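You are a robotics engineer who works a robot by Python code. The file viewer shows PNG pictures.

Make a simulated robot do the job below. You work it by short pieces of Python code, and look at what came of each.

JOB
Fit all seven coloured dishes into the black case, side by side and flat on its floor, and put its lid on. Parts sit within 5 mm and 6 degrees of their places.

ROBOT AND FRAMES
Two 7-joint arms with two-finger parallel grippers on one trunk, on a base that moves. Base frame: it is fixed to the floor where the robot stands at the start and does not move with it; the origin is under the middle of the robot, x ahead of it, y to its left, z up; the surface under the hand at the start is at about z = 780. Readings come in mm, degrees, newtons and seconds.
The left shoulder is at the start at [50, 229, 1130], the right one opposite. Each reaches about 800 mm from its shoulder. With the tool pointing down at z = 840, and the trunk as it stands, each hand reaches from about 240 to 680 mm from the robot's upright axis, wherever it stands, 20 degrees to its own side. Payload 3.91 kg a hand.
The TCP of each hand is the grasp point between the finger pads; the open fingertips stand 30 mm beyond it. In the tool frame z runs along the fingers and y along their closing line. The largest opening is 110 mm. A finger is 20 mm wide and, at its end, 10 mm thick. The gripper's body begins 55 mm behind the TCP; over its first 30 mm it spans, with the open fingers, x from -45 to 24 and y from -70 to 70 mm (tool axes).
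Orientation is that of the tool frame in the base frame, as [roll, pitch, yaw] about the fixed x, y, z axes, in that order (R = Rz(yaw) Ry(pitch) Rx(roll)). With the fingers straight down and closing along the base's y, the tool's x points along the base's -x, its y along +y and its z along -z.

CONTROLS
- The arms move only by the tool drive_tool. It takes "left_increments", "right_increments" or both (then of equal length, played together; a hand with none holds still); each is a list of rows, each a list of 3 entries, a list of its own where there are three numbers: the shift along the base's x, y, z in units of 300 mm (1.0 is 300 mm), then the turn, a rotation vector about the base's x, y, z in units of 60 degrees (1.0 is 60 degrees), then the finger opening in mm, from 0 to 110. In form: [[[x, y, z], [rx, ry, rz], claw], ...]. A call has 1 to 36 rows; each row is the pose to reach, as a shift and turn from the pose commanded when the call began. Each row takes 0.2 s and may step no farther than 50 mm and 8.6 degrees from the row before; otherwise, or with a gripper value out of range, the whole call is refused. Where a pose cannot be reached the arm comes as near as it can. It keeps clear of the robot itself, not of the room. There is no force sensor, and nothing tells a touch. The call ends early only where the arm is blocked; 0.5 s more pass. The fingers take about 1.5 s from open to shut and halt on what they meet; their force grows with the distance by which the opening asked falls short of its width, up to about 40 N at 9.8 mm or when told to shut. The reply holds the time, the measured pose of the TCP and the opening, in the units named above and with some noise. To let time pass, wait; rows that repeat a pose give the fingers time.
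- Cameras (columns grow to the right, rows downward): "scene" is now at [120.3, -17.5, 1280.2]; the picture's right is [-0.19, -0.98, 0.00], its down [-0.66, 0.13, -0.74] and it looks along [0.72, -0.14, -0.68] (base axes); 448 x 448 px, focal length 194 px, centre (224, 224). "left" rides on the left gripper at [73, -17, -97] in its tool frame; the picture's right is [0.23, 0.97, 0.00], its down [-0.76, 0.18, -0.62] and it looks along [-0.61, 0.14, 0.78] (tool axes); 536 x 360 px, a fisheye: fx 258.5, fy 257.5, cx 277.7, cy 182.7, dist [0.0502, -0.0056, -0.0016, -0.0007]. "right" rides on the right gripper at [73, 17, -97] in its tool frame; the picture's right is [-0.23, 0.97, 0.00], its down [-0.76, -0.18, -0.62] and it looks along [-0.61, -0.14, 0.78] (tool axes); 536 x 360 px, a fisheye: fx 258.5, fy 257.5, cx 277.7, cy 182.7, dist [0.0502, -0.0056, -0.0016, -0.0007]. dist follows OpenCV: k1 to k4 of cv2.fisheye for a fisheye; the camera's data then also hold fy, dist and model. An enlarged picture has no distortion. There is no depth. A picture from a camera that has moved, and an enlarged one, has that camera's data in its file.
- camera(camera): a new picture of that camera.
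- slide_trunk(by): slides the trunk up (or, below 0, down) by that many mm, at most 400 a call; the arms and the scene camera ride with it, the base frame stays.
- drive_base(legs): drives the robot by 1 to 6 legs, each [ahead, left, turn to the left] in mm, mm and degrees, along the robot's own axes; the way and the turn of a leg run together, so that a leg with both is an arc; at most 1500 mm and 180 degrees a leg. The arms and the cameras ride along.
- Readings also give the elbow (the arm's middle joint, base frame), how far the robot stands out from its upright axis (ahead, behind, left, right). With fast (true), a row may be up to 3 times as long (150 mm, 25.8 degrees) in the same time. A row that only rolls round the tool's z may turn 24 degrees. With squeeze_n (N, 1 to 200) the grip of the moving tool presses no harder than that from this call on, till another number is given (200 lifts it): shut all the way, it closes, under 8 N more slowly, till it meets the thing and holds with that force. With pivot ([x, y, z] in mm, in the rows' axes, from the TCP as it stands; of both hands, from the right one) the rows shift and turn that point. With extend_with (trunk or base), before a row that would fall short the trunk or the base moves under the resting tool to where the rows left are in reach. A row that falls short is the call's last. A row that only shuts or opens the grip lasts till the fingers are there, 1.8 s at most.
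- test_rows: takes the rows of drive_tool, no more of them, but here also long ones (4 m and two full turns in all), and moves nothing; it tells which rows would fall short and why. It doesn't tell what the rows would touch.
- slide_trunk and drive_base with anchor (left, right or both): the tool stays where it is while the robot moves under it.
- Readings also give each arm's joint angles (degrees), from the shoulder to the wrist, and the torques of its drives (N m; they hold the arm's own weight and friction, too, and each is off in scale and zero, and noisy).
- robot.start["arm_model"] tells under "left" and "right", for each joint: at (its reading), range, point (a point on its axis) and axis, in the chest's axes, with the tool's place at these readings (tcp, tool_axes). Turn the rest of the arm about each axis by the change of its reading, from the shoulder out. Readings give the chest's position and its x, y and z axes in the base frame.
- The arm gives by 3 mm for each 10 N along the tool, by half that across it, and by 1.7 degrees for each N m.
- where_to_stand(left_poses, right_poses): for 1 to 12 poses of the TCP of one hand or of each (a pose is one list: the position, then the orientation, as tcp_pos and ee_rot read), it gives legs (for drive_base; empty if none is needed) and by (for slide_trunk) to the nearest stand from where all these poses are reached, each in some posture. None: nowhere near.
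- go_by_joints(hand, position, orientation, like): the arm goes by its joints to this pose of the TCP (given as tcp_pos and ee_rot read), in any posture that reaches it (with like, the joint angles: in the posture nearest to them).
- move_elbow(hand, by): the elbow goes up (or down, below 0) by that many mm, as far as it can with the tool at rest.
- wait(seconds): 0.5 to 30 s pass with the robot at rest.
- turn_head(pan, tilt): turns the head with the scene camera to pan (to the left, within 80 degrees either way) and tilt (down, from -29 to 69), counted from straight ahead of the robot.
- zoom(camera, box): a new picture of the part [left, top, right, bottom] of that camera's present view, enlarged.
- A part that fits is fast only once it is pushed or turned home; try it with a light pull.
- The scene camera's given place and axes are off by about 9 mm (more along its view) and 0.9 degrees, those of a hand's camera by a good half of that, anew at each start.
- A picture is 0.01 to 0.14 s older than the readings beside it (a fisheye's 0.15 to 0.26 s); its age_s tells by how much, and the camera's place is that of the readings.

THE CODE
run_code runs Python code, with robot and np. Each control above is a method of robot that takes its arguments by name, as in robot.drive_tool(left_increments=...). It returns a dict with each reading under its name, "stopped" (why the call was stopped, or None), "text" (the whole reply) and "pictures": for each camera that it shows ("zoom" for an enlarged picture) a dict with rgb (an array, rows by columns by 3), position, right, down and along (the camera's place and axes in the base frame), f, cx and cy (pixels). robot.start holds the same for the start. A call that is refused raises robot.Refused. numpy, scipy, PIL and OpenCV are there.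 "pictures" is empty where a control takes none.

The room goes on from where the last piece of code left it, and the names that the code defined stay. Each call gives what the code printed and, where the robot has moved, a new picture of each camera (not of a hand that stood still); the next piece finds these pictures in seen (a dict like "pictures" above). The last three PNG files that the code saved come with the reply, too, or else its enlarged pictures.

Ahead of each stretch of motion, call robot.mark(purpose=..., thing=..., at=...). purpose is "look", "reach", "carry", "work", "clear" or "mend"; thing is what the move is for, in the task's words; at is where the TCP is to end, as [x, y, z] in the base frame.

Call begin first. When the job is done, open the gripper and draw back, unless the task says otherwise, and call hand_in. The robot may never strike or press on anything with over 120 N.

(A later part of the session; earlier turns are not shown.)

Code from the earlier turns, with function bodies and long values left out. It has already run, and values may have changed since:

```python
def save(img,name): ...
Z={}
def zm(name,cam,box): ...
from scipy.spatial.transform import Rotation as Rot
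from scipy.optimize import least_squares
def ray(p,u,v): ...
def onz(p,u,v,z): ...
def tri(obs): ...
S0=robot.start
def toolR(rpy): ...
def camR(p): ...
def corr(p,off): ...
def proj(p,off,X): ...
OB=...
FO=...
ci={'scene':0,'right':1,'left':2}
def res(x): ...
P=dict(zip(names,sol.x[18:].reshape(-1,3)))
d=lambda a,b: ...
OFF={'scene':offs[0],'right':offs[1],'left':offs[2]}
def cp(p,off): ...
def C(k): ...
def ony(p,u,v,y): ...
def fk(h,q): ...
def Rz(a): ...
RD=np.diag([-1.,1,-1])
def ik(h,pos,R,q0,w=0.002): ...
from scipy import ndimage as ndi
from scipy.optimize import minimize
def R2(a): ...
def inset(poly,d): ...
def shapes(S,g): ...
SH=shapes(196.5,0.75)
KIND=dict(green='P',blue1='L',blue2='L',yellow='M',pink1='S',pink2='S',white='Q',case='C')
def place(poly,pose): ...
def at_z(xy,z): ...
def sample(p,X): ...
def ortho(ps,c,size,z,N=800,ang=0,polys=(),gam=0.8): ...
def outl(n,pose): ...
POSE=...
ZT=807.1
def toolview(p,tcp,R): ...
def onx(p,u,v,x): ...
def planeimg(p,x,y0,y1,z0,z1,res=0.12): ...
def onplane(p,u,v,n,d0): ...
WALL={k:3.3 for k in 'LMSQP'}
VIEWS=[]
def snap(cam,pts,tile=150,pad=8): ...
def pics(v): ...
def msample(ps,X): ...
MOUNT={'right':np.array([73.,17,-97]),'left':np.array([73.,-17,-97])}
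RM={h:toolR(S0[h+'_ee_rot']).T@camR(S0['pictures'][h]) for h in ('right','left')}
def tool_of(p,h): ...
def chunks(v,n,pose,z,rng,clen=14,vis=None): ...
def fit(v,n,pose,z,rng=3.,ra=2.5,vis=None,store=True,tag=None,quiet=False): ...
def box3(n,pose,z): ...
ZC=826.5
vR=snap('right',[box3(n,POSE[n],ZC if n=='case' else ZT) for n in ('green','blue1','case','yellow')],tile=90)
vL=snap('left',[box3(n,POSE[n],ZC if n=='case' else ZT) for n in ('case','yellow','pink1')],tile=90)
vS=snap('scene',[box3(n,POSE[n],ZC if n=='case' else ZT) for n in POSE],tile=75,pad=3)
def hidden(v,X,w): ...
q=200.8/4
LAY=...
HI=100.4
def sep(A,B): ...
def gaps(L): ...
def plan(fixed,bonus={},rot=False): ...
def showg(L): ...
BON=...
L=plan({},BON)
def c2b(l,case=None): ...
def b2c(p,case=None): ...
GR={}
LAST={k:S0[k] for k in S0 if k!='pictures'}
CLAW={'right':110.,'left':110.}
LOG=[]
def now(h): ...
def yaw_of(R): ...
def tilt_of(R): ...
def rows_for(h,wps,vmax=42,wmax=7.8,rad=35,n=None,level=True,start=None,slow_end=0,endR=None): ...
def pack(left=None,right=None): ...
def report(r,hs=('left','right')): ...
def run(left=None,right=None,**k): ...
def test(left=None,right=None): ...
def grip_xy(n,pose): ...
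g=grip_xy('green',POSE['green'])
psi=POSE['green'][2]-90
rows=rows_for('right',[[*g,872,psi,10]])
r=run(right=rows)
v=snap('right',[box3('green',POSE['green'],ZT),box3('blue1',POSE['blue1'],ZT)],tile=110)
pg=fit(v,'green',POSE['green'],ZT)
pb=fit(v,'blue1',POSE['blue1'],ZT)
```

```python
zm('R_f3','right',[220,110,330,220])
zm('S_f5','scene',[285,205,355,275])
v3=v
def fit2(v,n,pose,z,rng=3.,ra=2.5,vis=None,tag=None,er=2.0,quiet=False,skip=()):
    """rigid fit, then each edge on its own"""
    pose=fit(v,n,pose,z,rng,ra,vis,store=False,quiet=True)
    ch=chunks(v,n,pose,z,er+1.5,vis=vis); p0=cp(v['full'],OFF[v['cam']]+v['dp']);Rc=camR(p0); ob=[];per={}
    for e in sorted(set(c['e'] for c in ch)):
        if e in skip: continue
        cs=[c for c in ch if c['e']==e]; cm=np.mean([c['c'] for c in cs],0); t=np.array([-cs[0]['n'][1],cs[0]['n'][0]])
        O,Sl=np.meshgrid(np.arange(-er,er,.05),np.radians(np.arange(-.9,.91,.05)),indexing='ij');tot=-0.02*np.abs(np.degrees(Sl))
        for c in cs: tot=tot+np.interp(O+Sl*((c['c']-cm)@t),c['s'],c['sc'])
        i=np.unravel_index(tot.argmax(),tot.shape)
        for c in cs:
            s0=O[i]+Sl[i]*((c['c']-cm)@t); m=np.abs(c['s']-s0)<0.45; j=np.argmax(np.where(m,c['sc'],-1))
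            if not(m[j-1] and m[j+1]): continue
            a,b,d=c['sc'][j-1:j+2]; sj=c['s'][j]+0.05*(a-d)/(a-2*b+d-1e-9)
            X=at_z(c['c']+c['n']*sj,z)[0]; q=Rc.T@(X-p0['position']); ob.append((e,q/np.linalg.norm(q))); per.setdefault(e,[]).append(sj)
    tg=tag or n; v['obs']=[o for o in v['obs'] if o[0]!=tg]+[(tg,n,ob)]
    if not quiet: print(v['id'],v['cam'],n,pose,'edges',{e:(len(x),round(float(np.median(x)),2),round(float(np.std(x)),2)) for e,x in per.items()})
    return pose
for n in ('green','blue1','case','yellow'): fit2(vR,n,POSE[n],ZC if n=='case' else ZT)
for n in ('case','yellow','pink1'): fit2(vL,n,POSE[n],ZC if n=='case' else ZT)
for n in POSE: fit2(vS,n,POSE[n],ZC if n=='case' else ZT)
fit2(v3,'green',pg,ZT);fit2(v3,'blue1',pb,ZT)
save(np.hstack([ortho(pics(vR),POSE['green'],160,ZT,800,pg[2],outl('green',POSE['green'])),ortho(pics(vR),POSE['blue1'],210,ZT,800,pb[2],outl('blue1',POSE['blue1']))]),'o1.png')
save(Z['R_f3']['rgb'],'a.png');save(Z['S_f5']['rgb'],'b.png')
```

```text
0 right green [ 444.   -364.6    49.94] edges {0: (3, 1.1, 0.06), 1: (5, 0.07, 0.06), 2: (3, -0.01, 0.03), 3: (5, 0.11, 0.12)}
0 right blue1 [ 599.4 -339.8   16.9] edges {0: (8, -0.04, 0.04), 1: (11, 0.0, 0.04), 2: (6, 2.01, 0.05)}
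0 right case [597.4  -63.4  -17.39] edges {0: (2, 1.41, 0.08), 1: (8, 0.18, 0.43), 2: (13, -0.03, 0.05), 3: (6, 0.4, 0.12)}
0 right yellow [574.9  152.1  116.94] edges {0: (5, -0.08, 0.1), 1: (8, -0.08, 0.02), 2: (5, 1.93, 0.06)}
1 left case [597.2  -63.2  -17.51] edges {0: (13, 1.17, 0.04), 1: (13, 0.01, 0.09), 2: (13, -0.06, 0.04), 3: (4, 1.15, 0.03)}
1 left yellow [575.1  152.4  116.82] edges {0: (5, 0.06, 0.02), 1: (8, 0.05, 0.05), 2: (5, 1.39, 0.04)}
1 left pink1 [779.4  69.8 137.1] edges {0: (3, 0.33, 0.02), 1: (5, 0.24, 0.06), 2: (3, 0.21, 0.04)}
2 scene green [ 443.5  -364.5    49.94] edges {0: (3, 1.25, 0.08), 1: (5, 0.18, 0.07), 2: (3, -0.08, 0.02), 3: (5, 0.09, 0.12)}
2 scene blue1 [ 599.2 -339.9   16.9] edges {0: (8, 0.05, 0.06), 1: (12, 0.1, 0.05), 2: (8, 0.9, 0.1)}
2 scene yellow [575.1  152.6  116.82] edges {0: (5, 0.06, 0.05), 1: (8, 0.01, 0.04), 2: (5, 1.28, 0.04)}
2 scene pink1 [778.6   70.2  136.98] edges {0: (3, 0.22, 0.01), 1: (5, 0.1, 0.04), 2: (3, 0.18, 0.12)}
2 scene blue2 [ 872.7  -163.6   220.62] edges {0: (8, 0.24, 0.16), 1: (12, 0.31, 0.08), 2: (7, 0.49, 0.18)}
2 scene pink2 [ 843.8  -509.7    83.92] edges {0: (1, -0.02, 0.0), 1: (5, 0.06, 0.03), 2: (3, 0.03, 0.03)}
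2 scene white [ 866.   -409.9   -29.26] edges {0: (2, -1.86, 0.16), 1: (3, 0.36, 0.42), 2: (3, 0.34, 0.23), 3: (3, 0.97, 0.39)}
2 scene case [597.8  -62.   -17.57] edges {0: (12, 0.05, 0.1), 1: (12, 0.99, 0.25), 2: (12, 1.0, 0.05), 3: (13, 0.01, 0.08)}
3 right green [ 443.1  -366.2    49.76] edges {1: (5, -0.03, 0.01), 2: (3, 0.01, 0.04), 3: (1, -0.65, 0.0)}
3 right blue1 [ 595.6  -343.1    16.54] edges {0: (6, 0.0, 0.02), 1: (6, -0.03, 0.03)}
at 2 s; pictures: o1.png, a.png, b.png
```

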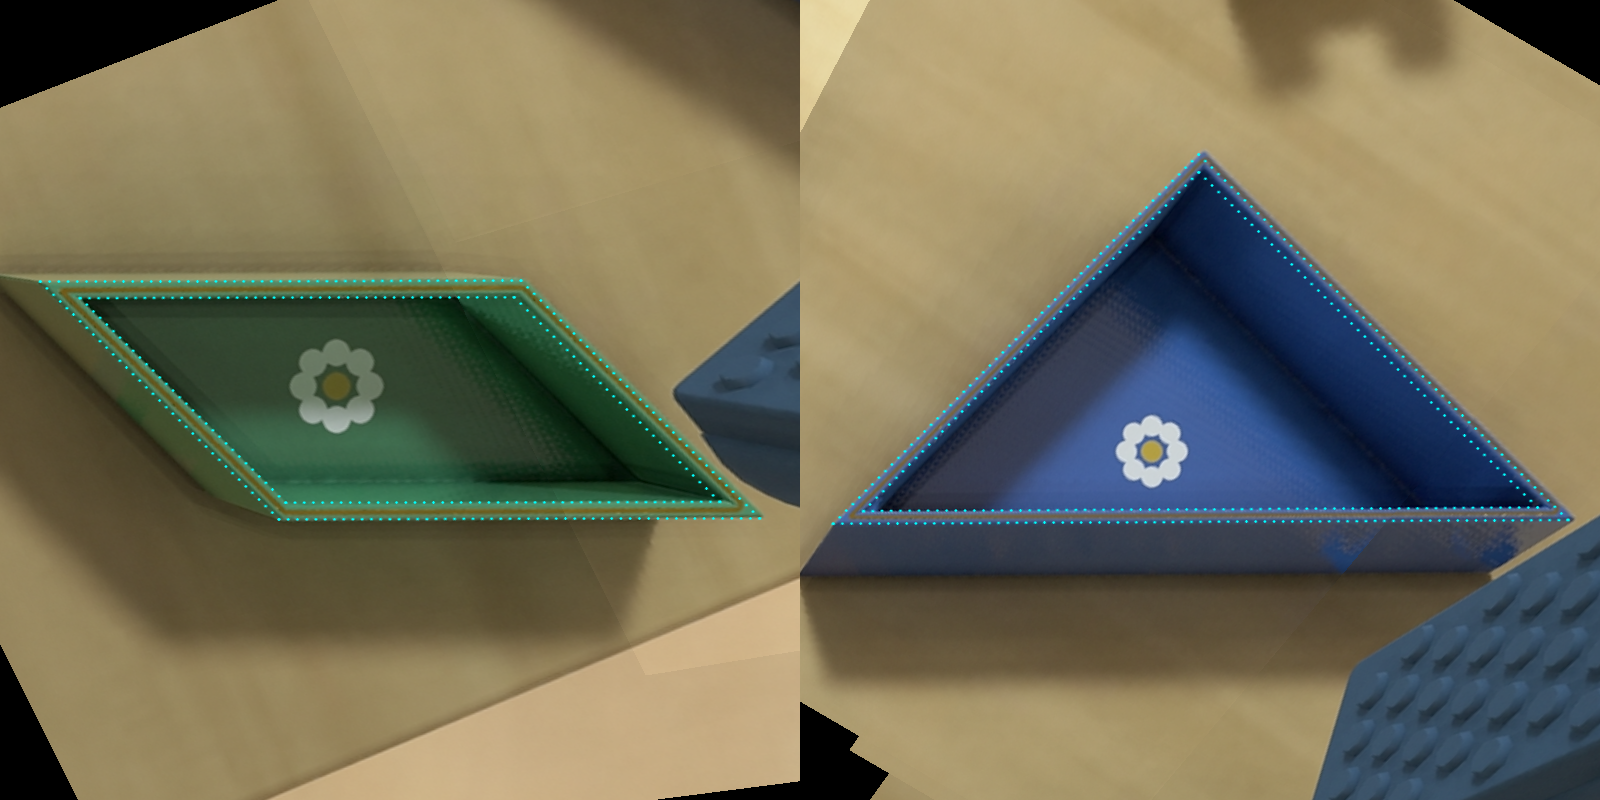

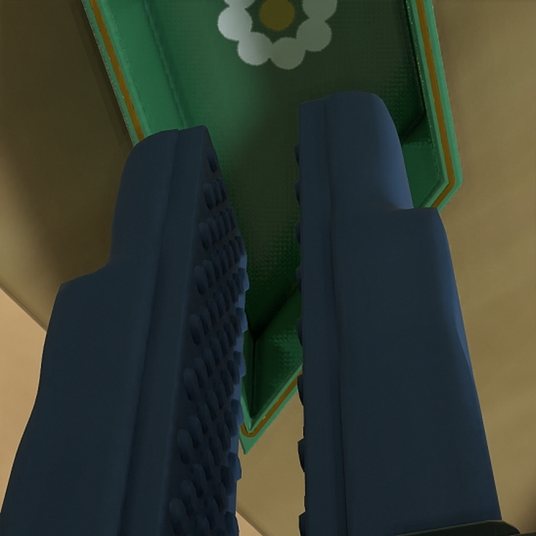

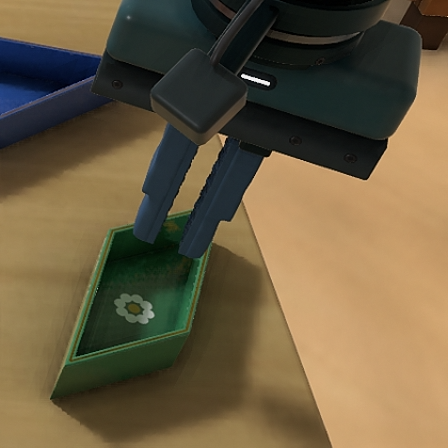

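```python
PAR=dict(S=198.,g=0.75,wd=3.3,ch=109.,zt=805.,zc=824.5,z0=778.,zf=816.,pa=0.3,pb=0.5,pc=0.3)
PPR=dict(S=(198,5),g=(.75,1),ch=(109,4),zt=(805,8),zc=(824,8),z0=(779,8),zf=(816,5),pa=(.2,.4),pb=(.4,.5),pc=(.2,.4))
OBJ={n:np.array(POSE[n],float) for n in POSE}      # tag -> pose
LEVEL={n:('zc' if n=='case' else 'zt') for n in POSE}
VOF={k:(0 if k.startswith('R_') else 1 if k.startswith('L_') else 2) for k in Z}; VOF['R_f3']=3
v4=snap('scene',[box3(n,POSE[n],ZC if n=='case' else ZT) for n in ('blue1','white','pink2','green')],tile=75,pad=3);VOF['S_f5']=v4['id']
for n in ('white','pink2'): fit2(v4,n,POSE[n],ZT,ra=4)
HV={0:0,1:1}
FOB=[(i,0 if h=='right' else 1,np.sign(q[0]),np.sign(q[1]),abs(q[1]),u,vv) for i,h,q,u,vv in FO]
FOB+=[('R_f3',3,1,-1,4.95,205,126),('R_f3',3,-1,-1,4.95,247,256),('R_f3',3,1,1,4.95,299,103),('S_f5',3,1,1,4.95,153,243),('S_f5',3,1,-1,4.95,180,254)]
PT={n:P[n].copy() for n in ['bNR','bNL','b1Bb','g3b','yLb','yRb','lFL','lFR','lNL','lNR','b1f','gf','yf']}
def view_dp(v,d):
    """tool perturbation (camera axes, about the TCP) as a camera offset"""
    if v['cam']=='scene': return d
    lev=RM[v['cam']].T@MOUNT[v['cam']]
    return np.r_[d[:3]+np.cross(np.radians(d[3:]),lev),d[3:]]
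def midpoly(par,k):
    if k=='C': return np.array([[1,1],[-1,1],[-1,-1],[1,-1]])*(par['ch']-4)
    return shapes(par['S'],par['g']+1.65)[k]
SIGV={'hand':[.5,.5,.5,.15,.15,.15],'scene':[.5,.5,.5,.08,.08,.08]}
def BA(verbose=True,nfev=25):
    global OFF
    vs=[v for v in VIEWS if (v['obs'] or v['id'] in VOF.values()) and not v.get('skip')]; tags=sorted(set(o[0] for v in vs for o in v['obs'])); pk=list(PPR); pn=list(PT)
    for v in vs: v.setdefault('d',np.zeros(6)); v['Rc']=camR(v['full'])
    def unpack(x):
        i=18; off={c:x[6*j:6*j+6] for c,j in ci.items()}
        par=dict(PAR);par.update(zip(pk,x[i:i+len(pk)]));i+=len(pk)
        ob=dict(zip(tags,x[i:i+3*len(tags)].reshape(-1,3)));i+=3*len(tags)
        pt=dict(zip(pn,x[i:i+3*len(pn)].reshape(-1,3)));i+=3*len(pn)
        d=dict(zip([v['id'] for v in vs],x[i:].reshape(-1,6))); return off,par,ob,pt,d
    x0=np.concatenate([OFF['scene'],OFF['right'],OFF['left'],[PAR[k] for k in pk]]+[OBJ[t] for t in tags]+[PT[n] for n in pn]+[v['d'] for v in vs])
    EO=[(v,tg,n,np.array([e for e,_ in ob]),np.array([q for _,q in ob])) for v in vs for tg,n,ob in v['obs'] if len(ob)]
    def f(x,det=False):
        off,par,ob,pt,d=unpack(x); r=[];info=[]
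        tot={v['id']:off[v['cam']]+view_dp(v,d[v['id']]) for v in vs}
        cams={v['id']:(v['full']['position']+v['Rc']@tot[v['id']][:3],v['Rc']@Rot.from_rotvec(np.radians(tot[v['id']][3:])).as_matrix()) for v in vs}
        mp=shapes(par['S'],par['g']+1.65);mp['C']=midpoly(par,'C')
        for v,tg,n,E,Q in EO:
            o,R=cams[v['id']];D=Q@R.T;t=(par[LEVEL[tg]]-o[2])/D[:,2];X=(o+D*t[:,None])[:,:2]
            pl=place(mp[KIND[n]],ob[tg]);T=np.roll(pl,-1,0)-pl;N=np.c_[T[:,1],-T[:,0]]/np.linalg.norm(T,axis=1)[:,None]
            e=((X-pl[E])*N[E]).sum(1); sg=(0.1+t*0.0004)*(1.5 if KIND[n]=='C' else 1); r.append(e/sg)
            if det: info.append((v['id'],tg,{int(k):round(float(np.median(e[E==k])),2) for k in set(E)}))
        for n in pn:
            for i,u,vv in OB[n]: r.append((proj(Z[i],tot[VOF[i]],pt[n])[0]-[u,vv])/1.5)
        r.append(np.array([pt[n][2]-par['z0'] for n in pn[:6]])/0.3)
        for i,hv,sx,sy,hw,u,vv in FOB:
            V_=VIEWS[hv];t,R=tool_of(V_['full'],V_['cam']);dd=d[hv]
            X=t+V_['Rc']@dd[:3]+Rot.from_rotvec(V_['Rc']@np.radians(dd[3:])).as_matrix()@R@np.array([sx*(10-par['pa']),sy*(hw+par['pb']),30-par['pc']])
            e=proj(Z[i],tot[VOF[i]],X)[0]-[u,vv]; r.append(e/2.0)
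            if det: info.append((i,sx,sy,e))
        r+=[off['scene']/[6,6,9,.6,.6,.6],off['right']/[3.5,3.5,5,.35,.35,.35],off['left']/[3.5,3.5,5,.35,.35,.35]]
        r.append(np.array([(par[k]-PPR[k][0])/PPR[k][1] for k in pk]))
        for t in tags: r.append((ob[t]-OBJ[t])/[20,20,10])
        for v in vs: r.append(d[v['id']]/SIGV['scene' if v['cam']=='scene' else 'hand'])
        return info if det else np.concatenate(r)
    s=least_squares(f,x0,loss='soft_l1',f_scale=1.5,max_nfev=nfev,x_scale='jac')
    off,par,ob,pt,d=unpack(s.x); OFF={k:v.copy() for k,v in off.items()};PAR.update(par);OBJ.update(ob);PT.update(pt)
    for v in vs: v['d']=d[v['id']];v['dp']=view_dp(v,v['d'])
    SH.update(shapes(PAR['S'],PAR['g']));SH['C']=np.array([[1,1],[-1,1],[-1,-1],[1,-1]])*PAR['ch']
    sd=np.sqrt(np.diag(np.linalg.pinv(s.jac.T@s.jac)))
    print('cost',s.cost,len(s.fun),OFF);print({k:(round(float(PAR[k]),2),round(float(sd[18+i]),2)) for i,k in enumerate(pk)})
    if verbose:
        print(OBJ)
        for v in vs: print(v['id'],v['cam'],v['d'])
        for i in f(s.x,True): print(i)
BA()
```

```text
4 scene white [ 866.1  -409.4   -30.34] edges {0: (3, 0.11, 0.04), 1: (3, 0.12, 0.15), 2: (3, 0.81, 0.09), 3: (3, 0.78, 0.05)}
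4 scene pink2 [ 843.9 -509.7   83.8] edges {0: (1, -0.03, 0.0), 1: (5, 0.07, 0.05), 2: (3, 0.0, 0.03)}
cost 48.668326183650585 579 {'scene': array([  5.99,   0.97, -10.18,  -0.67,   0.79,   0.24]), 'right': array([ 2.  ,  1.72, -5.21,  0.25, -0.37,  0.25]), 'left': array([ 2.67, -1.16,  6.95, -0.26,  0.08,  0.24])}
{'S': (200.03, 0.87), 'g': (0.89, 0.11), 'ch': (109.08, 0.27), 'zt': (807.43, 0.94), 'zc': (826.57, 0.93), 'z0': (780.47, 1.2), 'zf': (816.0, 5.0), 'pa': (0.41, 0.11), 'pb': (0.71, 0.14), 'pc': (0.18, 0.4)}
{'green': array([ 444.61, -366.8 ,   50.07]), 'blue1': array([ 600.57, -342.56,   16.81]), 'yellow': array([576.4 , 152.34, 116.7 ]), 'pink1': array([779.54,  68.71, 137.02]), 'blue2': array([ 874.09, -165.5 ,  220.63]), 'pink2': array([ 845.81, -513.67,   83.65]), 'white': array([ 868.18, -413.44,  -30.63]), 'case': array([598.37, -63.52, -17.64])}
0 right [-0.55 -0.28  1.34  0.12 -0.2   0.11]
1 left [ 1.24  0.07  0.1  -0.01 -0.   -0.02]
2 scene [ 0.03  0.06 -0.16 -0.01  0.   -0.02]
3 right [-0.11  0.63 -0.62 -0.07  0.12 -0.04]
4 scene [ 0.01 -0.05  0.14 -0.    0.01  0.02]
(0, 'green', {0: 0.05, 1: 0.01, 2: 0.08, 3: -0.01})
(0, 'blue1', {0: 0.09, 1: 0.05, 2: 0.11})
(0, 'case', {0: 0.1, 1: -0.12, 2: 0.09, 3: -0.07})
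(0, 'yellow', {0: 0.07, 1: 0.08, 2: 0.1})
(1, 'case', {0: -0.04, 1: -0.06, 2: -0.0, 3: -0.17})
(1, 'yellow', {0: 0.05, 1: -0.01, 2: 0.04})
(1, 'pink1', {0: -0.03, 1: 0.02, 2: -0.03})
(2, 'green', {0: 0.17, 1: -0.02, 2: 0.05, 3: 0.05})
(2, 'blue1', {0: -0.13, 1: -0.07, 2: -0.14})
(2, 'yellow', {0: -0.04, 1: 0.06, 2: -0.03})
(2, 'pink1', {0: -0.03, 1: -0.08, 2: 0.01})
(2, 'blue2', {0: -0.14, 1: -0.13, 2: -0.18})
(2, 'pink2', {0: -0.15, 1: -0.09, 2: 0.05})
(2, 'white', {0: -1.85, 1: 0.14, 2: -0.24, 3: 0.15})
(2, 'case', {0: 0.11, 1: 0.18, 2: -0.13, 3: 0.11})
(3, 'green', {1: -0.03, 2: -0.01, 3: -0.16})
(3, 'blue1', {0: -0.0, 1: 0.01})
(4, 'white', {0: 0.21, 1: 0.16, 2: -0.05, 3: 0.2})
(4, 'pink2', {0: -0.2, 1: -0.01, 2: -0.15})
('R_f1', np.int64(1), np.float64(-1.0), array([-0.79, -0.62]))
('R_f1', np.int64(-1), np.float64(-1.0), array([-0.62, -0.4 ]))
('R_f2', np.int64(1), np.float64(1.0), array([ 1.03, -0.28]))
('R_f2', np.int64(-1), np.float64(1.0), array([-0.64, -2.16]))
('S_f2', np.int64(1), np.float64(-1.0), array([-0.84, -0.42]))
('S_f2', np.int64(-1), np.float64(-1.0), array([ 0.34, -1.51]))
('S_f1', np.int64(1), np.float64(1.0), array([-1.1 ,  0.24]))
('S_f3', np.int64(1), np.int64(1), array([-0.45, -0.42]))
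('S_f3', np.int64(-1), np.int64(1), array([ 0.07, -1.4 ]))
('S_f4', np.int64(1), np.int64(-1), array([2.28, 2.21]))
('L_case', np.int64(1), np.int64(-1), array([ 0.75, -1.03]))
('L_case', np.int64(-1), np.int64(-1), array([-1.06,  1.26]))
('L_lid', np.int64(1), np.int64(1), array([ 0.15, -2.16]))
('L_lid', np.int64(-1), np.int64(1), array([-0.71,  2.52]))
('R_f3', 1, -1, array([ 1.72, -0.17]))
('R_f3', -1, -1, array([-0.22, -0.64]))
('R_f3', 1, 1, array([-0.72,  2.78]))
('S_f5', 1, 1, array([0.16, 0.86]))
('S_f5', 1, -1, array([-2.05, -1.33]))
at 2 s; pictures: 091_zoom.png, 092_zoom.png, 093_zoom.png
```

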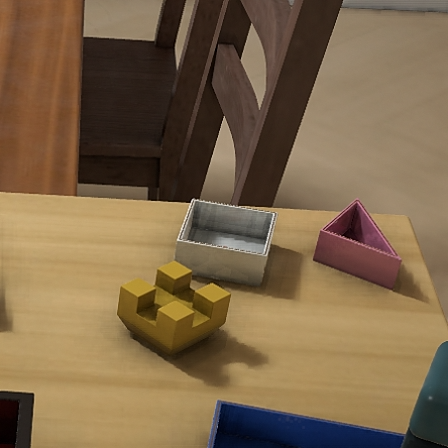

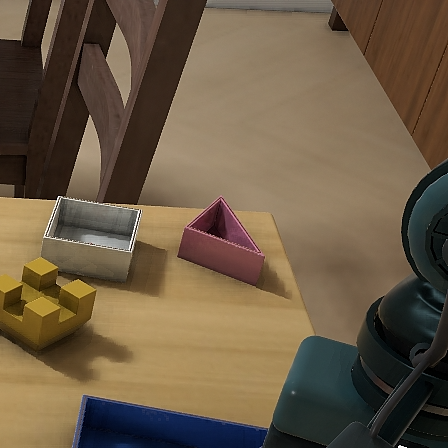

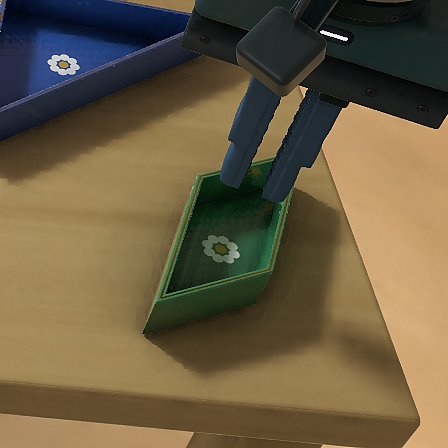

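```python
for k in SIGV: pass
SIGV['hand']=[.8,.8,.8,.15,.15,.15]
BA(verbose=False)
def sync():
    global ZT,ZC,HI
    ZT=PAR['zt'];ZC=PAR['zc'];HI=PAR['ch']-8
    for k in 'LMS':
        inn=inset(SH[k],WALL[k]); a=inn[0,0]-10; b=inn[1,0]; GR[k]=((a+b)/2,a-b-20)
    for k in 'QP':
        inn=inset(SH[k],WALL[k]); GR[k]=(0,2*inn[:,0].max()-20)
sync(); POSE.update({n:OBJ[n].copy() for n in POSE})
def est(v):
    t,R=tool_of(v['full'],v['cam']);Rc=camR(v['full']);d=v.get('d',np.zeros(6))
    return t+Rc@d[:3],Rot.from_rotvec(Rc@np.radians(d[3:])).as_matrix()@R
t,R=est(v3);print(t,yaw_of(R),tilt_of(R),POSE['green'],GR)
g=grip_xy('green',POSE['green']); psi=POSE['green'][2]-90; zg=ZT+15
rows=rows_for('right',[[*g,zg,psi,10]],vmax=20,level=False,start=(t,R))
rows+=[[rows[-1][0],rows[-1][1],float(GR['P'][1]+5)]]
print(len(rows))
robot.mark(purpose='reach',thing='green dish',at=[*map(float,g),float(zg)])
r=run(right=rows)
v=snap('right',[box3('green',POSE['green'],ZT)],tile=110); v['w']=r['right_gripper_width']
pg=fit2(v,'green',POSE['green'],ZT,tag='green_g')
save(ortho(pics(v),pg,160,ZT,800,pg[2],outl('green',pg)),'o1.png')
```

```text
cost 44.61357674807563 579 {'scene': array([  6.1 ,   1.08, -10.51,  -0.66,   0.77,   0.23]), 'right': array([ 2.07,  1.72, -5.33,  0.25, -0.4 ,  0.23]), 'left': array([ 2.65, -1.17,  6.79, -0.27,  0.08,  0.23])}
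{'S': (200.12, 0.91), 'g': (0.88, 0.11), 'ch': (109.16, 0.31), 'zt': (807.38, 1.06), 'zc': (826.46, 1.04), 'z0': (780.35, 1.3), 'zf': (816.0, 5.0), 'pa': (0.39, 0.11), 'pb': (0.74, 0.14), 'pc': (0.18, 0.4)}
[ 443.21 -365.56  871.83] -40.256988868401365 [0.09 0.13 0.  ] [ 444.62 -366.9    50.09] {'L': (np.float64(10.810429997524755), np.float64(59.96218237941163)), 'M': (np.float64(5.925935871060355), np.float64(30.655217620625237)), 'S': (np.float64(2.472076951571516), np.float64(9.932064103692198)), 'Q': (0, np.float64(42.38776980938868)), 'P': (0, np.float64(21.66461629245564))}
6
t 8.4 stopped None
right tcp [ 445.25 -366.73  822.49] yaw -39.76 tilt [0.07 0.17] | read [444.5, -367.3, 821.5] [-180.0, -0.2, 140.3] w 22.6 q [72.1, 66.0, -88.5, 96.7, -99.0, 76.2, -108.5] tq [9.39, 3.34, 5.92, 0.68, 0.0, 0.01, 0.01]
5 right green [ 444.22 -366.1    50.39] edges {1: (3, 0.03, 0.04), 2: (3, -0.03, 0.0)}
at 8 s; pictures: scene, right, o1.png
```

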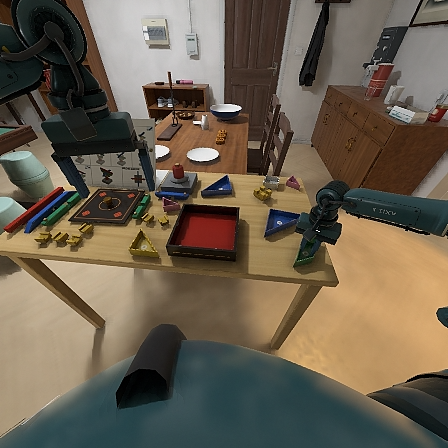

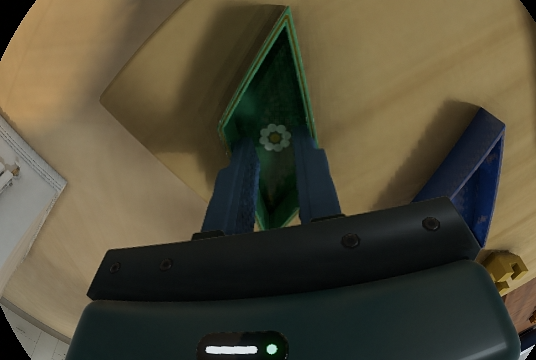

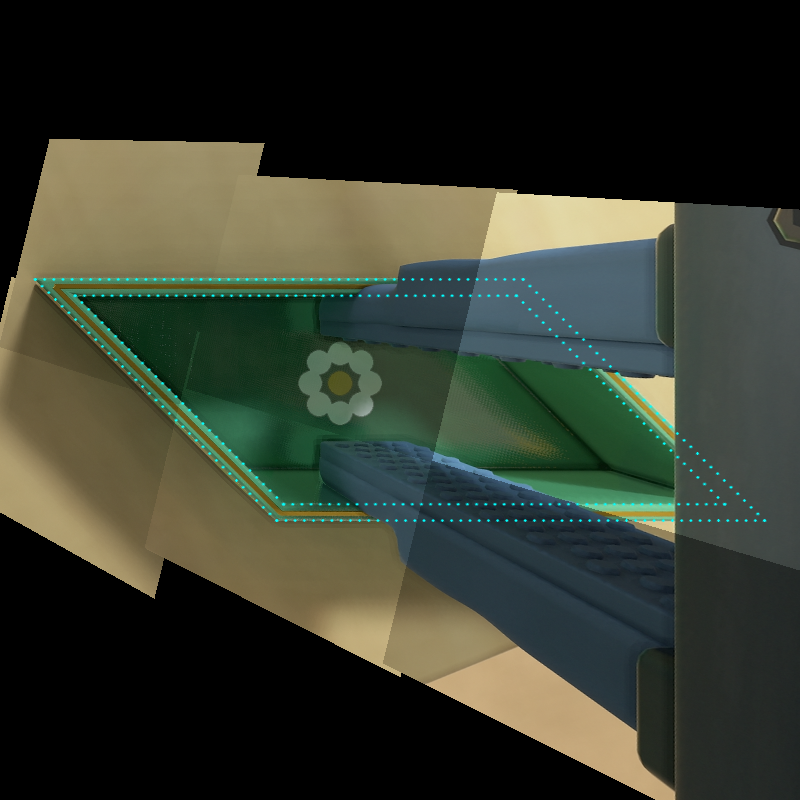

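```python
v5=v
robot.mark(purpose='carry',thing='green dish',at=[518.,-65.,833.])
r=run(right=[[[0,0,dz/300],[0,0,0],CLAW['right']] for dz in (6,18,32,40)])
def chunks(v,n,pose,z,rng,clen=None,vis=None):
    k=KIND[n];w=WALL[k];mid=place(inset(SH[k],w/2),pose);ps=pics(v);out=[]
    dist=np.linalg.norm(v['full']['position']-np.r_[pose[:2],z]); clen=clen or (14 if dist>300 or k=='C' else 8)
    s=np.arange(-rng-w/2-1.5,rng+w/2+1.5,0.1)
    for e in range(len(mid)):
        a,b=mid[e],mid[(e+1)%len(mid)];L=np.linalg.norm(b-a);t=(b-a)/L;nn=np.array([t[1],-t[0]])
        m0=5 if k!='C' else 8; nc=max(2,int((L-2*m0)/clen)); ed=np.linspace(m0,L-m0,nc+1)
        for i in range(nc):
            al=np.linspace(ed[i],ed[i+1],14)
            XY=a+al[:,None,None]*t+s[None,:,None]*nn
            c0=a+al.mean()*t
            chk=at_z(np.array([a+al[1]*t,a+al[-2]*t,c0+nn*w/2,c0-nn*w/2]),z)
            if hidden(v,chk,v.get('w')).any(): continue
            if vis is not None and not vis(chk).all(): continue
            col,ok=msample(ps,at_z(XY.reshape(-1,2),z))
            ok=ok.reshape(14,len(s))
            if not ok[:,np.abs(s)<w/2+1.5].all(): continue
            pr=np.sqrt(col.reshape(14,len(s),3).mean(0)+4)
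            g=np.linalg.norm(ndi.gaussian_filter1d(pr,1.5,axis=0,order=1),axis=1)*10
            g[ndi.binary_dilation(~ok.all(0),iterations=6)]=0
            G=np.sqrt(g+0.02)
            sc=np.interp(s-w/2,s,G)+np.interp(s+w/2,s,G)
            if k!='C':
                yb=ndi.gaussian_filter1d(pr[:,0]-pr[:,2] if k!='M' else -pr[:,1],1.5)
                rid=np.minimum(yb-np.interp(s-1.0,s,yb),yb-np.interp(s+1.0,s,yb))
                sc=sc+1.5*np.sqrt(np.maximum(rid,0)+0.02)
            out.append(dict(e=e,c=c0,n=nn,s=s,sc=sc,pr=pr,g=g))
    return out
v=snap('right',[box3('green',POSE['green'],ZT+40)],tile=110); v['w']=r['right_gripper_width']; v6=v
pg2=fit2(v,'green',POSE['green'],ZT+40,tag='green_h'); pg=fit2(v5,'green',pg,ZT,tag='green_g')
save(np.hstack([ortho(pics(v5),pg,160,ZT,800,pg[2],outl('green',pg)),ortho(pics(v),pg2,160,ZT+40,800,pg2[2],outl('green',pg2))]),'o1.png')
for c in chunks(v5,'green',pg,ZT,1.5):
    gq=c['g'];pk=[i for i in range(1,len(gq)-1) if gq[i]>gq[i-1] and gq[i]>=gq[i+1] and gq[i]>0.8]
    print(c['e'],[(round(float(c['s'][i]),1),round(float(gq[i]),1)) for i in pk])
```

```text
t 9.6 stopped None
right tcp [ 444.42 -366.87  861.14] yaw -39.80 tilt [0.07 0.11] | read [444.9, -368.4, 861.9] [-180.0, -0.2, 140.3] w 22.6 q [75.5, 67.6, -86.1, 99.2, -96.8, 81.6, -108.3] tq [9.45, 2.33, 6.41, 0.51, 0.07, -0.1, 0.05]
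6 right green [ 443.32 -366.2    50.33] edges {1: (6, 0.02, 0.04), 2: (6, -0.02, 0.03), 3: (1, -0.33, 0.0)}
5 right green [ 444.22 -366.2    50.33] edges {1: (6, 0.05, 0.02), 2: (6, -0.01, 0.02), 3: (1, 0.07, 0.0)}
1 [(-3.0, 2.1), (-2.4, 1.2), (-2.1, 2.2), (-1.8, 12.0), (-1.4, 2.7), (-1.0, 9.0), (-0.3, 13.4), (0.7, 11.8), (1.3, 5.6), (1.9, 7.4), (2.9, 1.1)]
1 [(-3.0, 1.7), (-2.6, 1.5), (-1.8, 12.9), (-1.1, 8.9), (-0.3, 13.8), (0.7, 12.1), (1.3, 5.1), (1.9, 7.5), (2.8, 1.0)]
1 [(-2.9, 1.6), (-2.6, 1.8), (-2.3, 1.7), (-1.8, 13.2), (-1.1, 7.3), (-0.3, 14.1), (0.7, 12.4), (1.3, 4.6), (1.9, 7.3), (2.8, 1.1)]
1 [(-3.2, 2.0), (-2.3, 2.8), (-2.1, 2.3), (-1.7, 13.7), (-1.1, 6.4), (-0.3, 13.2), (0.7, 12.0), (1.3, 4.0), (1.9, 7.4), (2.8, 1.1)]
1 [(-4.1, 0.9), (-3.1, 2.2), (-2.4, 1.4), (-2.1, 2.4), (-1.7, 14.4), (-1.2, 6.3), (-0.3, 13.7), (0.7, 12.6), (1.2, 3.1), (1.9, 7.7), (2.8, 1.0)]
1 [(-4.6, 1.3), (-3.9, 1.5), (-2.7, 5.1), (-1.8, 15.5), (-1.3, 6.7), (-0.3, 13.9), (0.7, 13.2), (1.2, 2.9), (1.9, 7.4), (2.8, 1.1)]
2 [(-4.0, 1.3), (-3.4, 2.0), (-2.8, 2.4), (-2.2, 3.0), (-1.7, 27.2), (-1.0, 2.8), (-0.5, 13.8), (0.5, 14.4), (1.3, 6.9), (1.7, 8.6), (2.3, 12.9), (2.7, 3.0), (3.4, 3.0)]
2 [(-2.9, 2.5), (-2.2, 3.4), (-1.7, 27.9), (-1.1, 2.8), (-0.5, 13.9), (0.5, 14.6), (1.3, 7.7), (1.7, 8.3), (2.3, 12.1), (2.8, 3.1), (3.5, 2.9)]
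2 [(-3.0, 2.7), (-2.2, 3.5), (-1.7, 27.6), (-1.1, 2.3), (-0.5, 14.3), (0.5, 15.1), (1.2, 7.5), (1.7, 6.5), (2.2, 10.2), (2.8, 3.3), (3.5, 3.1)]
2 [(-2.9, 1.1), (-1.7, 19.1), (-1.1, 1.9), (-0.5, 16.5), (0.5, 16.7), (1.2, 8.0), (1.6, 6.0), (2.2, 11.3), (2.8, 2.7), (3.5, 2.0)]
2 [(-2.9, 0.8), (-1.7, 12.8), (-1.1, 2.2), (-0.5, 16.7), (0.5, 16.5), (1.1, 7.2), (1.6, 5.9), (2.2, 11.8), (2.7, 2.9), (3.4, 2.9)]
2 [(-3.5, 0.8), (-1.8, 14.7), (-1.1, 2.3), (-0.5, 15.7), (0.5, 15.4), (1.1, 6.2), (1.6, 5.5), (2.1, 7.7), (2.6, 2.6), (3.3, 2.5)]
3 [(-2.0, 3.4), (-1.5, 1.5), (-1.1, 2.1), (-0.2, 11.7), (0.6, 11.3), (1.1, 8.2), (1.6, 9.1), (2.2, 2.1), (3.0, 1.9)]
at 10 s; pictures: scene, right, o1.png
```

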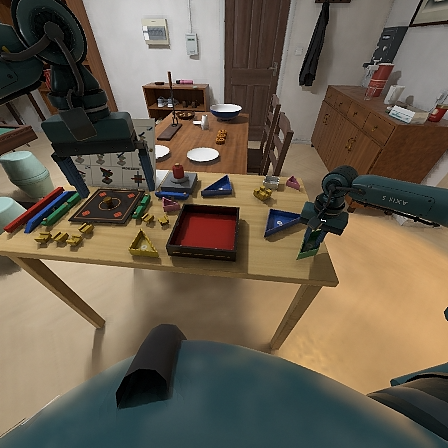

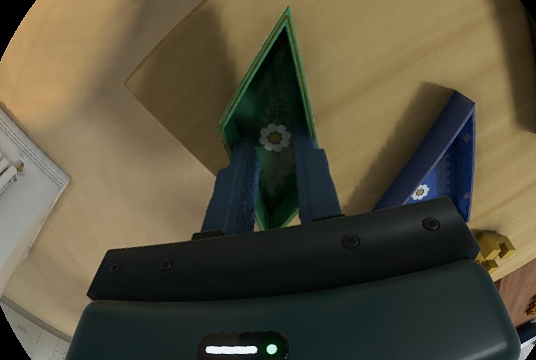

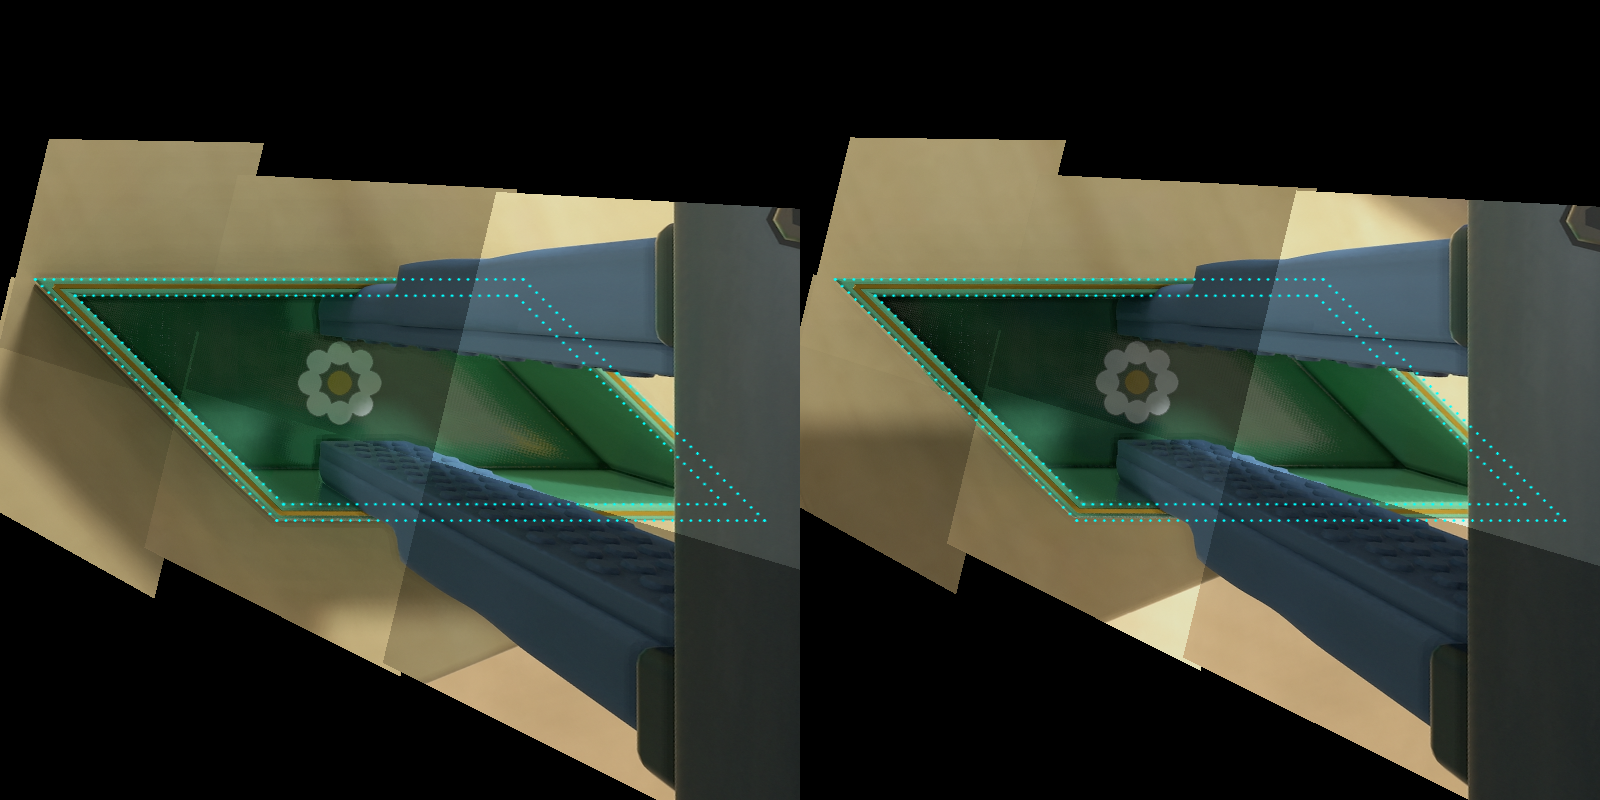

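```python
WALL.update({k:3.5 for k in 'LMSQP'})
def hidden(v,X,w):
    if v['cam']=='scene' or w is None: return np.zeros(len(X),bool)
    t,R=tool_of(v['full'],v['cam']); o=R.T@(corr(v['full'],OFF[v['cam']])[0]-t); Q=(X-t)@R; D=Q-o; hid=np.zeros(len(X),bool)
    m=0.3;h=w/2
    bx=[([-10-m,h-m,-60],[10+m,h+10+m,30+m]),([-10-m,-h-10-m,-60],[10+m,-h+m,30+m]),([-10-m,h,-60],[10+m,h+15+m,4]),([-10-m,-h-15-m,-60],[10+m,-h,4]),
        ([-12,h+4,-60],[12,h+17,-37]),([-12,-h-17,-60],[12,-h-4,-37]),([-45,-71,-90],[22,71,-55])]
    for lo,hi in bx:
        with np.errstate(divide='ignore',invalid='ignore'):
            t1=(np.array(lo)-o)/D;t2=(np.array(hi)-o)/D
        a=np.minimum(t1,t2).max(1);b=np.maximum(t1,t2).min(1); hid|=(a<b)&(a<1)&(b>0)
    return hid
v6['obs']=[]
pg=fit2(v5,'green',pg,ZT,tag='green_g'); OBJ['green_g']=pg; LEVEL['green_g']='zt'
fit2(v3,'green',POSE['green'],ZT);fit2(v3,'blue1',POSE['blue1'],ZT)
vS['obs']=[o for o in vS['obs'] if o[0]!='white']
import time;t_=time.time();BA(verbose=False);print(time.time()-t_)
def sync():
    global ZT,ZC,HI
    ZT=PAR['zt'];ZC=PAR['zc'];HI=PAR['ch']-8
    SH.update(shapes(PAR['S'],PAR['g']+1.65-1.75))
    for k in 'LMS':
        inn=inset(SH[k],WALL[k]); a=inn[0,0]-10; b=inn[1,0]; GR[k]=((a+b)/2,a-b-20)
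    for k in 'QP':
        inn=inset(SH[k],WALL[k]); GR[k]=(0,2*inn[:,0].max()-20)
    for n in POSE:
        if n in OBJ: POSE[n]=OBJ[n].copy()
sync()
for vv in (v3,v5): t,R=est(vv);print(vv['d'],t,yaw_of(R),tilt_of(R))
print(OBJ['green'],OBJ['green_g'])
cc=POSE['case'][:2];U=R2(POSE['case'][2])@[1,0];V=R2(POSE['case'][2])@[0,1]
def CV(k): vv=VIEWS[VOF[k]]; return cp(Z[k],OFF[vv['cam']]+vv['dp'])
print('floor',onplane(CV('R_c'),300,388,U,cc@U+HI),onplane(CV('R_c'),300,461,U,cc@U+HI),onplane(CV('L_case'),181,240,V,cc@V-HI),onplane(CV('L_case'),150,250,V,cc@V-HI),onplane(CV('case'),200,120,U,cc@U+HI))
# rim profile of the case
for vv in (vR,vL,vS):
    ch=chunks(vv,'case',POSE['case'],ZC,1.5)
    for e in range(4):
        gs=[c['g'] for c in ch if c['e']==e]
        if gs: gq=np.mean(gs,0);s=ch[0]['s']; print(vv['id'],e,[(round(float(s[i]),1),round(float(gq[i]),1)) for i in range(1,len(gq)-1) if gq[i]>gq[i-1] and gq[i]>=gq[i+1] and gq[i]>1.0])
q=202/4
LAY=dict(blue1=[0,-4/3*q,90],blue2=[4/3*q,0,180],yellow=[-4/3*q,4/3*q,135],pink1=[q,5/3*q,270],white=[0,q,45],pink2=[-2/3*q,0,0],green=[-1.5*q,-.5*q,0])
L=plan({});showg(L)
L=plan({},BON);showg(L);print(L)
```

```text
5 right green [ 444.02 -365.9    50.27] edges {0: (1, 0.82, 0.0), 1: (7, 0.06, 0.08), 2: (6, -0.01, 0.03), 3: (2, 0.11, 0.03)}
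3 right green [ 444.42 -366.6    50.03] edges {0: (1, 0.08, 0.0), 1: (10, -0.02, 0.03), 2: (6, -0.01, 0.02), 3: (2, 0.05, 0.01)}
3 right blue1 [ 600.47 -342.43   16.83] edges {0: (11, 0.01, 0.03), 1: (12, 0.01, 0.03)}
cost 36.94475767673188 614 {'scene': array([  5.94,   1.03, -10.41,  -0.66,   0.79,   0.22]), 'right': array([ 2.18,  1.84, -5.3 ,  0.29, -0.43,  0.21]), 'left': array([ 2.69, -1.18,  6.82, -0.26,  0.07,  0.23])}
{'S': (200.2, 0.86), 'g': (0.92, 0.11), 'ch': (109.09, 0.28), 'zt': (807.68, 0.9), 'zc': (826.76, 0.9), 'z0': (780.67, 1.17), 'zf': (816.0, 5.0), 'pa': (0.4, 0.11), 'pb': (0.74, 0.13), 'pc': (0.18, 0.4)}
11.275300741195679
[-0.12  1.01 -0.96 -0.06  0.09 -0.1 ] [ 443.21 -365.56  872.21] -40.23377897603713 [0.08 0.15 0.  ]
[-0.   -0.17  0.21  0.04 -0.01 -0.01] [ 445.25 -366.73  822.21] -39.755876304401696 [ 0.09  0.2  -0.  ]
[ 444.47 -366.79   50.05] [ 444.21 -365.9    50.45]
floor [ 686.96 -118.21  789.99] [ 684.64 -125.52  825.84] [ 552.51 -155.07  787.92] [ 549.23 -154.03  824.37] [710.9  -42.96 791.11]
0 0 [(-4.5, 5.8), (-3.0, 2.1), (3.4, 2.2), (4.2, 15.6), (5.0, 1.6)]
0 1 [(-4.1, 5.0), (-3.0, 1.3), (3.2, 2.1), (3.9, 3.1), (4.4, 3.2), (4.9, 3.0)]
0 2 [(-4.5, 6.4), (-4.0, 4.5), (-3.4, 2.2), (2.8, 1.6), (4.2, 5.6), (4.8, 1.4)]
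0 3 [(-5.0, 4.1), (-3.2, 1.8), (3.0, 1.5), (4.0, 11.1), (5.2, 1.2)]
1 0 [(-6.1, 2.3), (-5.3, 3.6), (-4.4, 4.0), (2.9, 1.2), (4.1, 9.4)]
1 1 [(-3.9, 3.2), (3.8, 2.7), (4.8, 2.8)]
1 2 [(-4.0, 3.3), (-2.9, 1.7), (4.0, 6.1)]
1 3 [(-4.4, 2.6), (3.8, 8.8)]
2 0 [(-5.1, 4.4), (-3.8, 2.2), (-2.9, 1.8), (3.3, 2.3), (4.1, 12.4), (5.0, 1.6)]
2 1 [(-4.6, 3.0), (-3.9, 4.0), (3.0, 1.5), (3.5, 1.1), (3.9, 1.2), (4.3, 1.2)]
2 2 [(-4.8, 5.7), (-4.1, 2.1), (3.1, 1.3), (3.9, 7.3), (4.5, 6.2), (5.3, 1.3)]
2 3 [(-5.1, 1.7), (3.0, 2.4), (4.2, 10.7), (5.7, 1.3)]
{'blue1-far': 2.6, 'blue1-near': 3.3, 'blue1-right': 1.5, 'blue1-blue2': 1.6, 'blue1-white': 2.0, 'blue1-pink2': 2.0, 'blue1-green': 1.9, 'blue2-far': 1.5, 'blue2-left': 3.3, 'blue2-right': 2.6, 'blue2-pink1': 1.9, 'blue2-white': 2.0, 'blue2-pink2': 2.0, 'yellow-near': 1.7, 'yellow-left': 1.7, 'yellow-pink1': 3.1, 'yellow-white': 1.8, 'yellow-pink2': 3.0, 'yellow-green': 1.9, 'pink1-far': 2.7, 'pink1-left': 1.8, 'pink1-white': 1.9, 'white-left': 2.2, 'white-pink2': 1.8, 'white-green': 3.1, 'pink2-green': 1.7, 'green-near': 1.7, 'green-right': 2.6}
{'blue1-far': 1.7, 'blue1-near': 4.2, 'blue1-right': 0.9, 'blue1-blue2': 1.4, 'blue1-white': 2.9, 'blue1-pink2': 2.3, 'blue1-green': 3.3, 'blue2-far': 1.0, 'blue2-left': 3.9, 'blue2-right': 2.1, 'blue2-pink1': 2.4, 'blue2-white': 2.6, 'blue2-pink2': 3.1, 'yellow-near': 1.3, 'yellow-left': 1.3, 'yellow-pink1': 3.9, 'yellow-white': 2.6, 'yellow-pink2': 4.4, 'yellow-green': 2.2, 'pink1-far': 2.8, 'pink1-left': 2.2, 'pink1-white': 2.3, 'white-left': 2.9, 'white-pink2': 2.3, 'white-green': 3.2, 'pink2-green': 2.1, 'green-near': 0.8, 'green-right': 2.1}
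{'blue1': array([  1.24, -67.67,  90.  ]), 'blue2': array([ 67.56,  -0.9 , 180.  ]), 'yellow': array([-67.21,  67.21, 135.  ]), 'pink1': array([ 50.2 ,  82.98, 270.  ]), 'white': array([-0.44, 49.26, 45.  ]), 'pink2': array([-33.81,  -1.72,   0.  ]), 'green': array([-76.03, -25.87,   0.  ])}
at 10 s; pictures: none, as the robot has not moved
```

```python
def held_rel(vg,pose):
    t,R=est(vg);y=yaw_of(R); return dict(xy=R2(-y)@(pose[:2]-t[:2]),a=pose[2]-y,dz=t[2]-ZT)
def tcp_for(H,pose,near):
    y=pose[2]-H['a']; y+=180*np.round((near-y)/180) if H.get('sym') else 360*np.round((near-y)/360)
    return pose[:2]-R2(y)@H['xy'],y
H=held_rel(v5,OBJ['green_g']);H['sym']=True
xy,y=tcp_for(H,c2b(L['green']+[2,2,0]),-107);print(H,xy,y)
t,R=est(v5);t=t+[0,0,40]
zh=ZC+27+H['dz']+7
rows=rows_for('right',[[*(t[:2]*.7+xy*.3),zh+8,yaw_of(R)*.7+y*.3,CLAW['right']],[*xy,zh,y,CLAW['right']]],level=False,start=(t,R),rad=60,vmax=36,wmax=7)
robot.mark(purpose='carry',thing='green dish',at=[*map(float,xy),832.])
r=run(right=rows)
v=snap('right',[box3('case',POSE['case'],ZC),box3('green',c2b(L['green']),zh-H['dz'])],tile=120); v['w']=r['right_gripper_width']; v7=v
pc=fit2(v,'case',POSE['case'],ZC)
ph=fit2(v,'green',c2b(L['green']+[2,2,0]),zh-H['dz'],tag='green_h')
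save(ortho(pics(v),pc,250,ZC,1000,pc[2],outl('case',pc)),'o1.png')
```

```text
{'xy': array([-1.33, -0.03]), 'a': np.float64(90.20570012775786), 'dz': np.float64(14.537843914593623), 'sym': True} [520.11 -65.14] -107.84789649664322
t 12.4 stopped None
right tcp [520.11 -64.34 875.58] yaw -107.86 tilt [-0.22 -0.1 ] | read [519.4, -65.7, 873.2] [179.8, 0.1, 72.2] w 22.6 q [79.4, 18.8, -85.5, 77.5, -100.3, 88.9, -13.7] tq [14.72, 0.04, 6.1, 1.12, -0.1, -0.2, 0.07]
7 right case [600.57 -65.65 -17.82] edges {0: (1, -1.23, 0.0), 1: (6, 2.1, 0.08), 2: (9, -0.02, 0.27), 3: (12, -0.05, 0.05)}
7 right green [520.48 -62.95 -17.88] edges {0: (1, 0.81, 0.0), 1: (7, -0.01, 0.05), 2: (6, -0.04, 0.02), 3: (2, -0.02, 0.01)}
at 12 s; pictures: scene, right, o1.png
```

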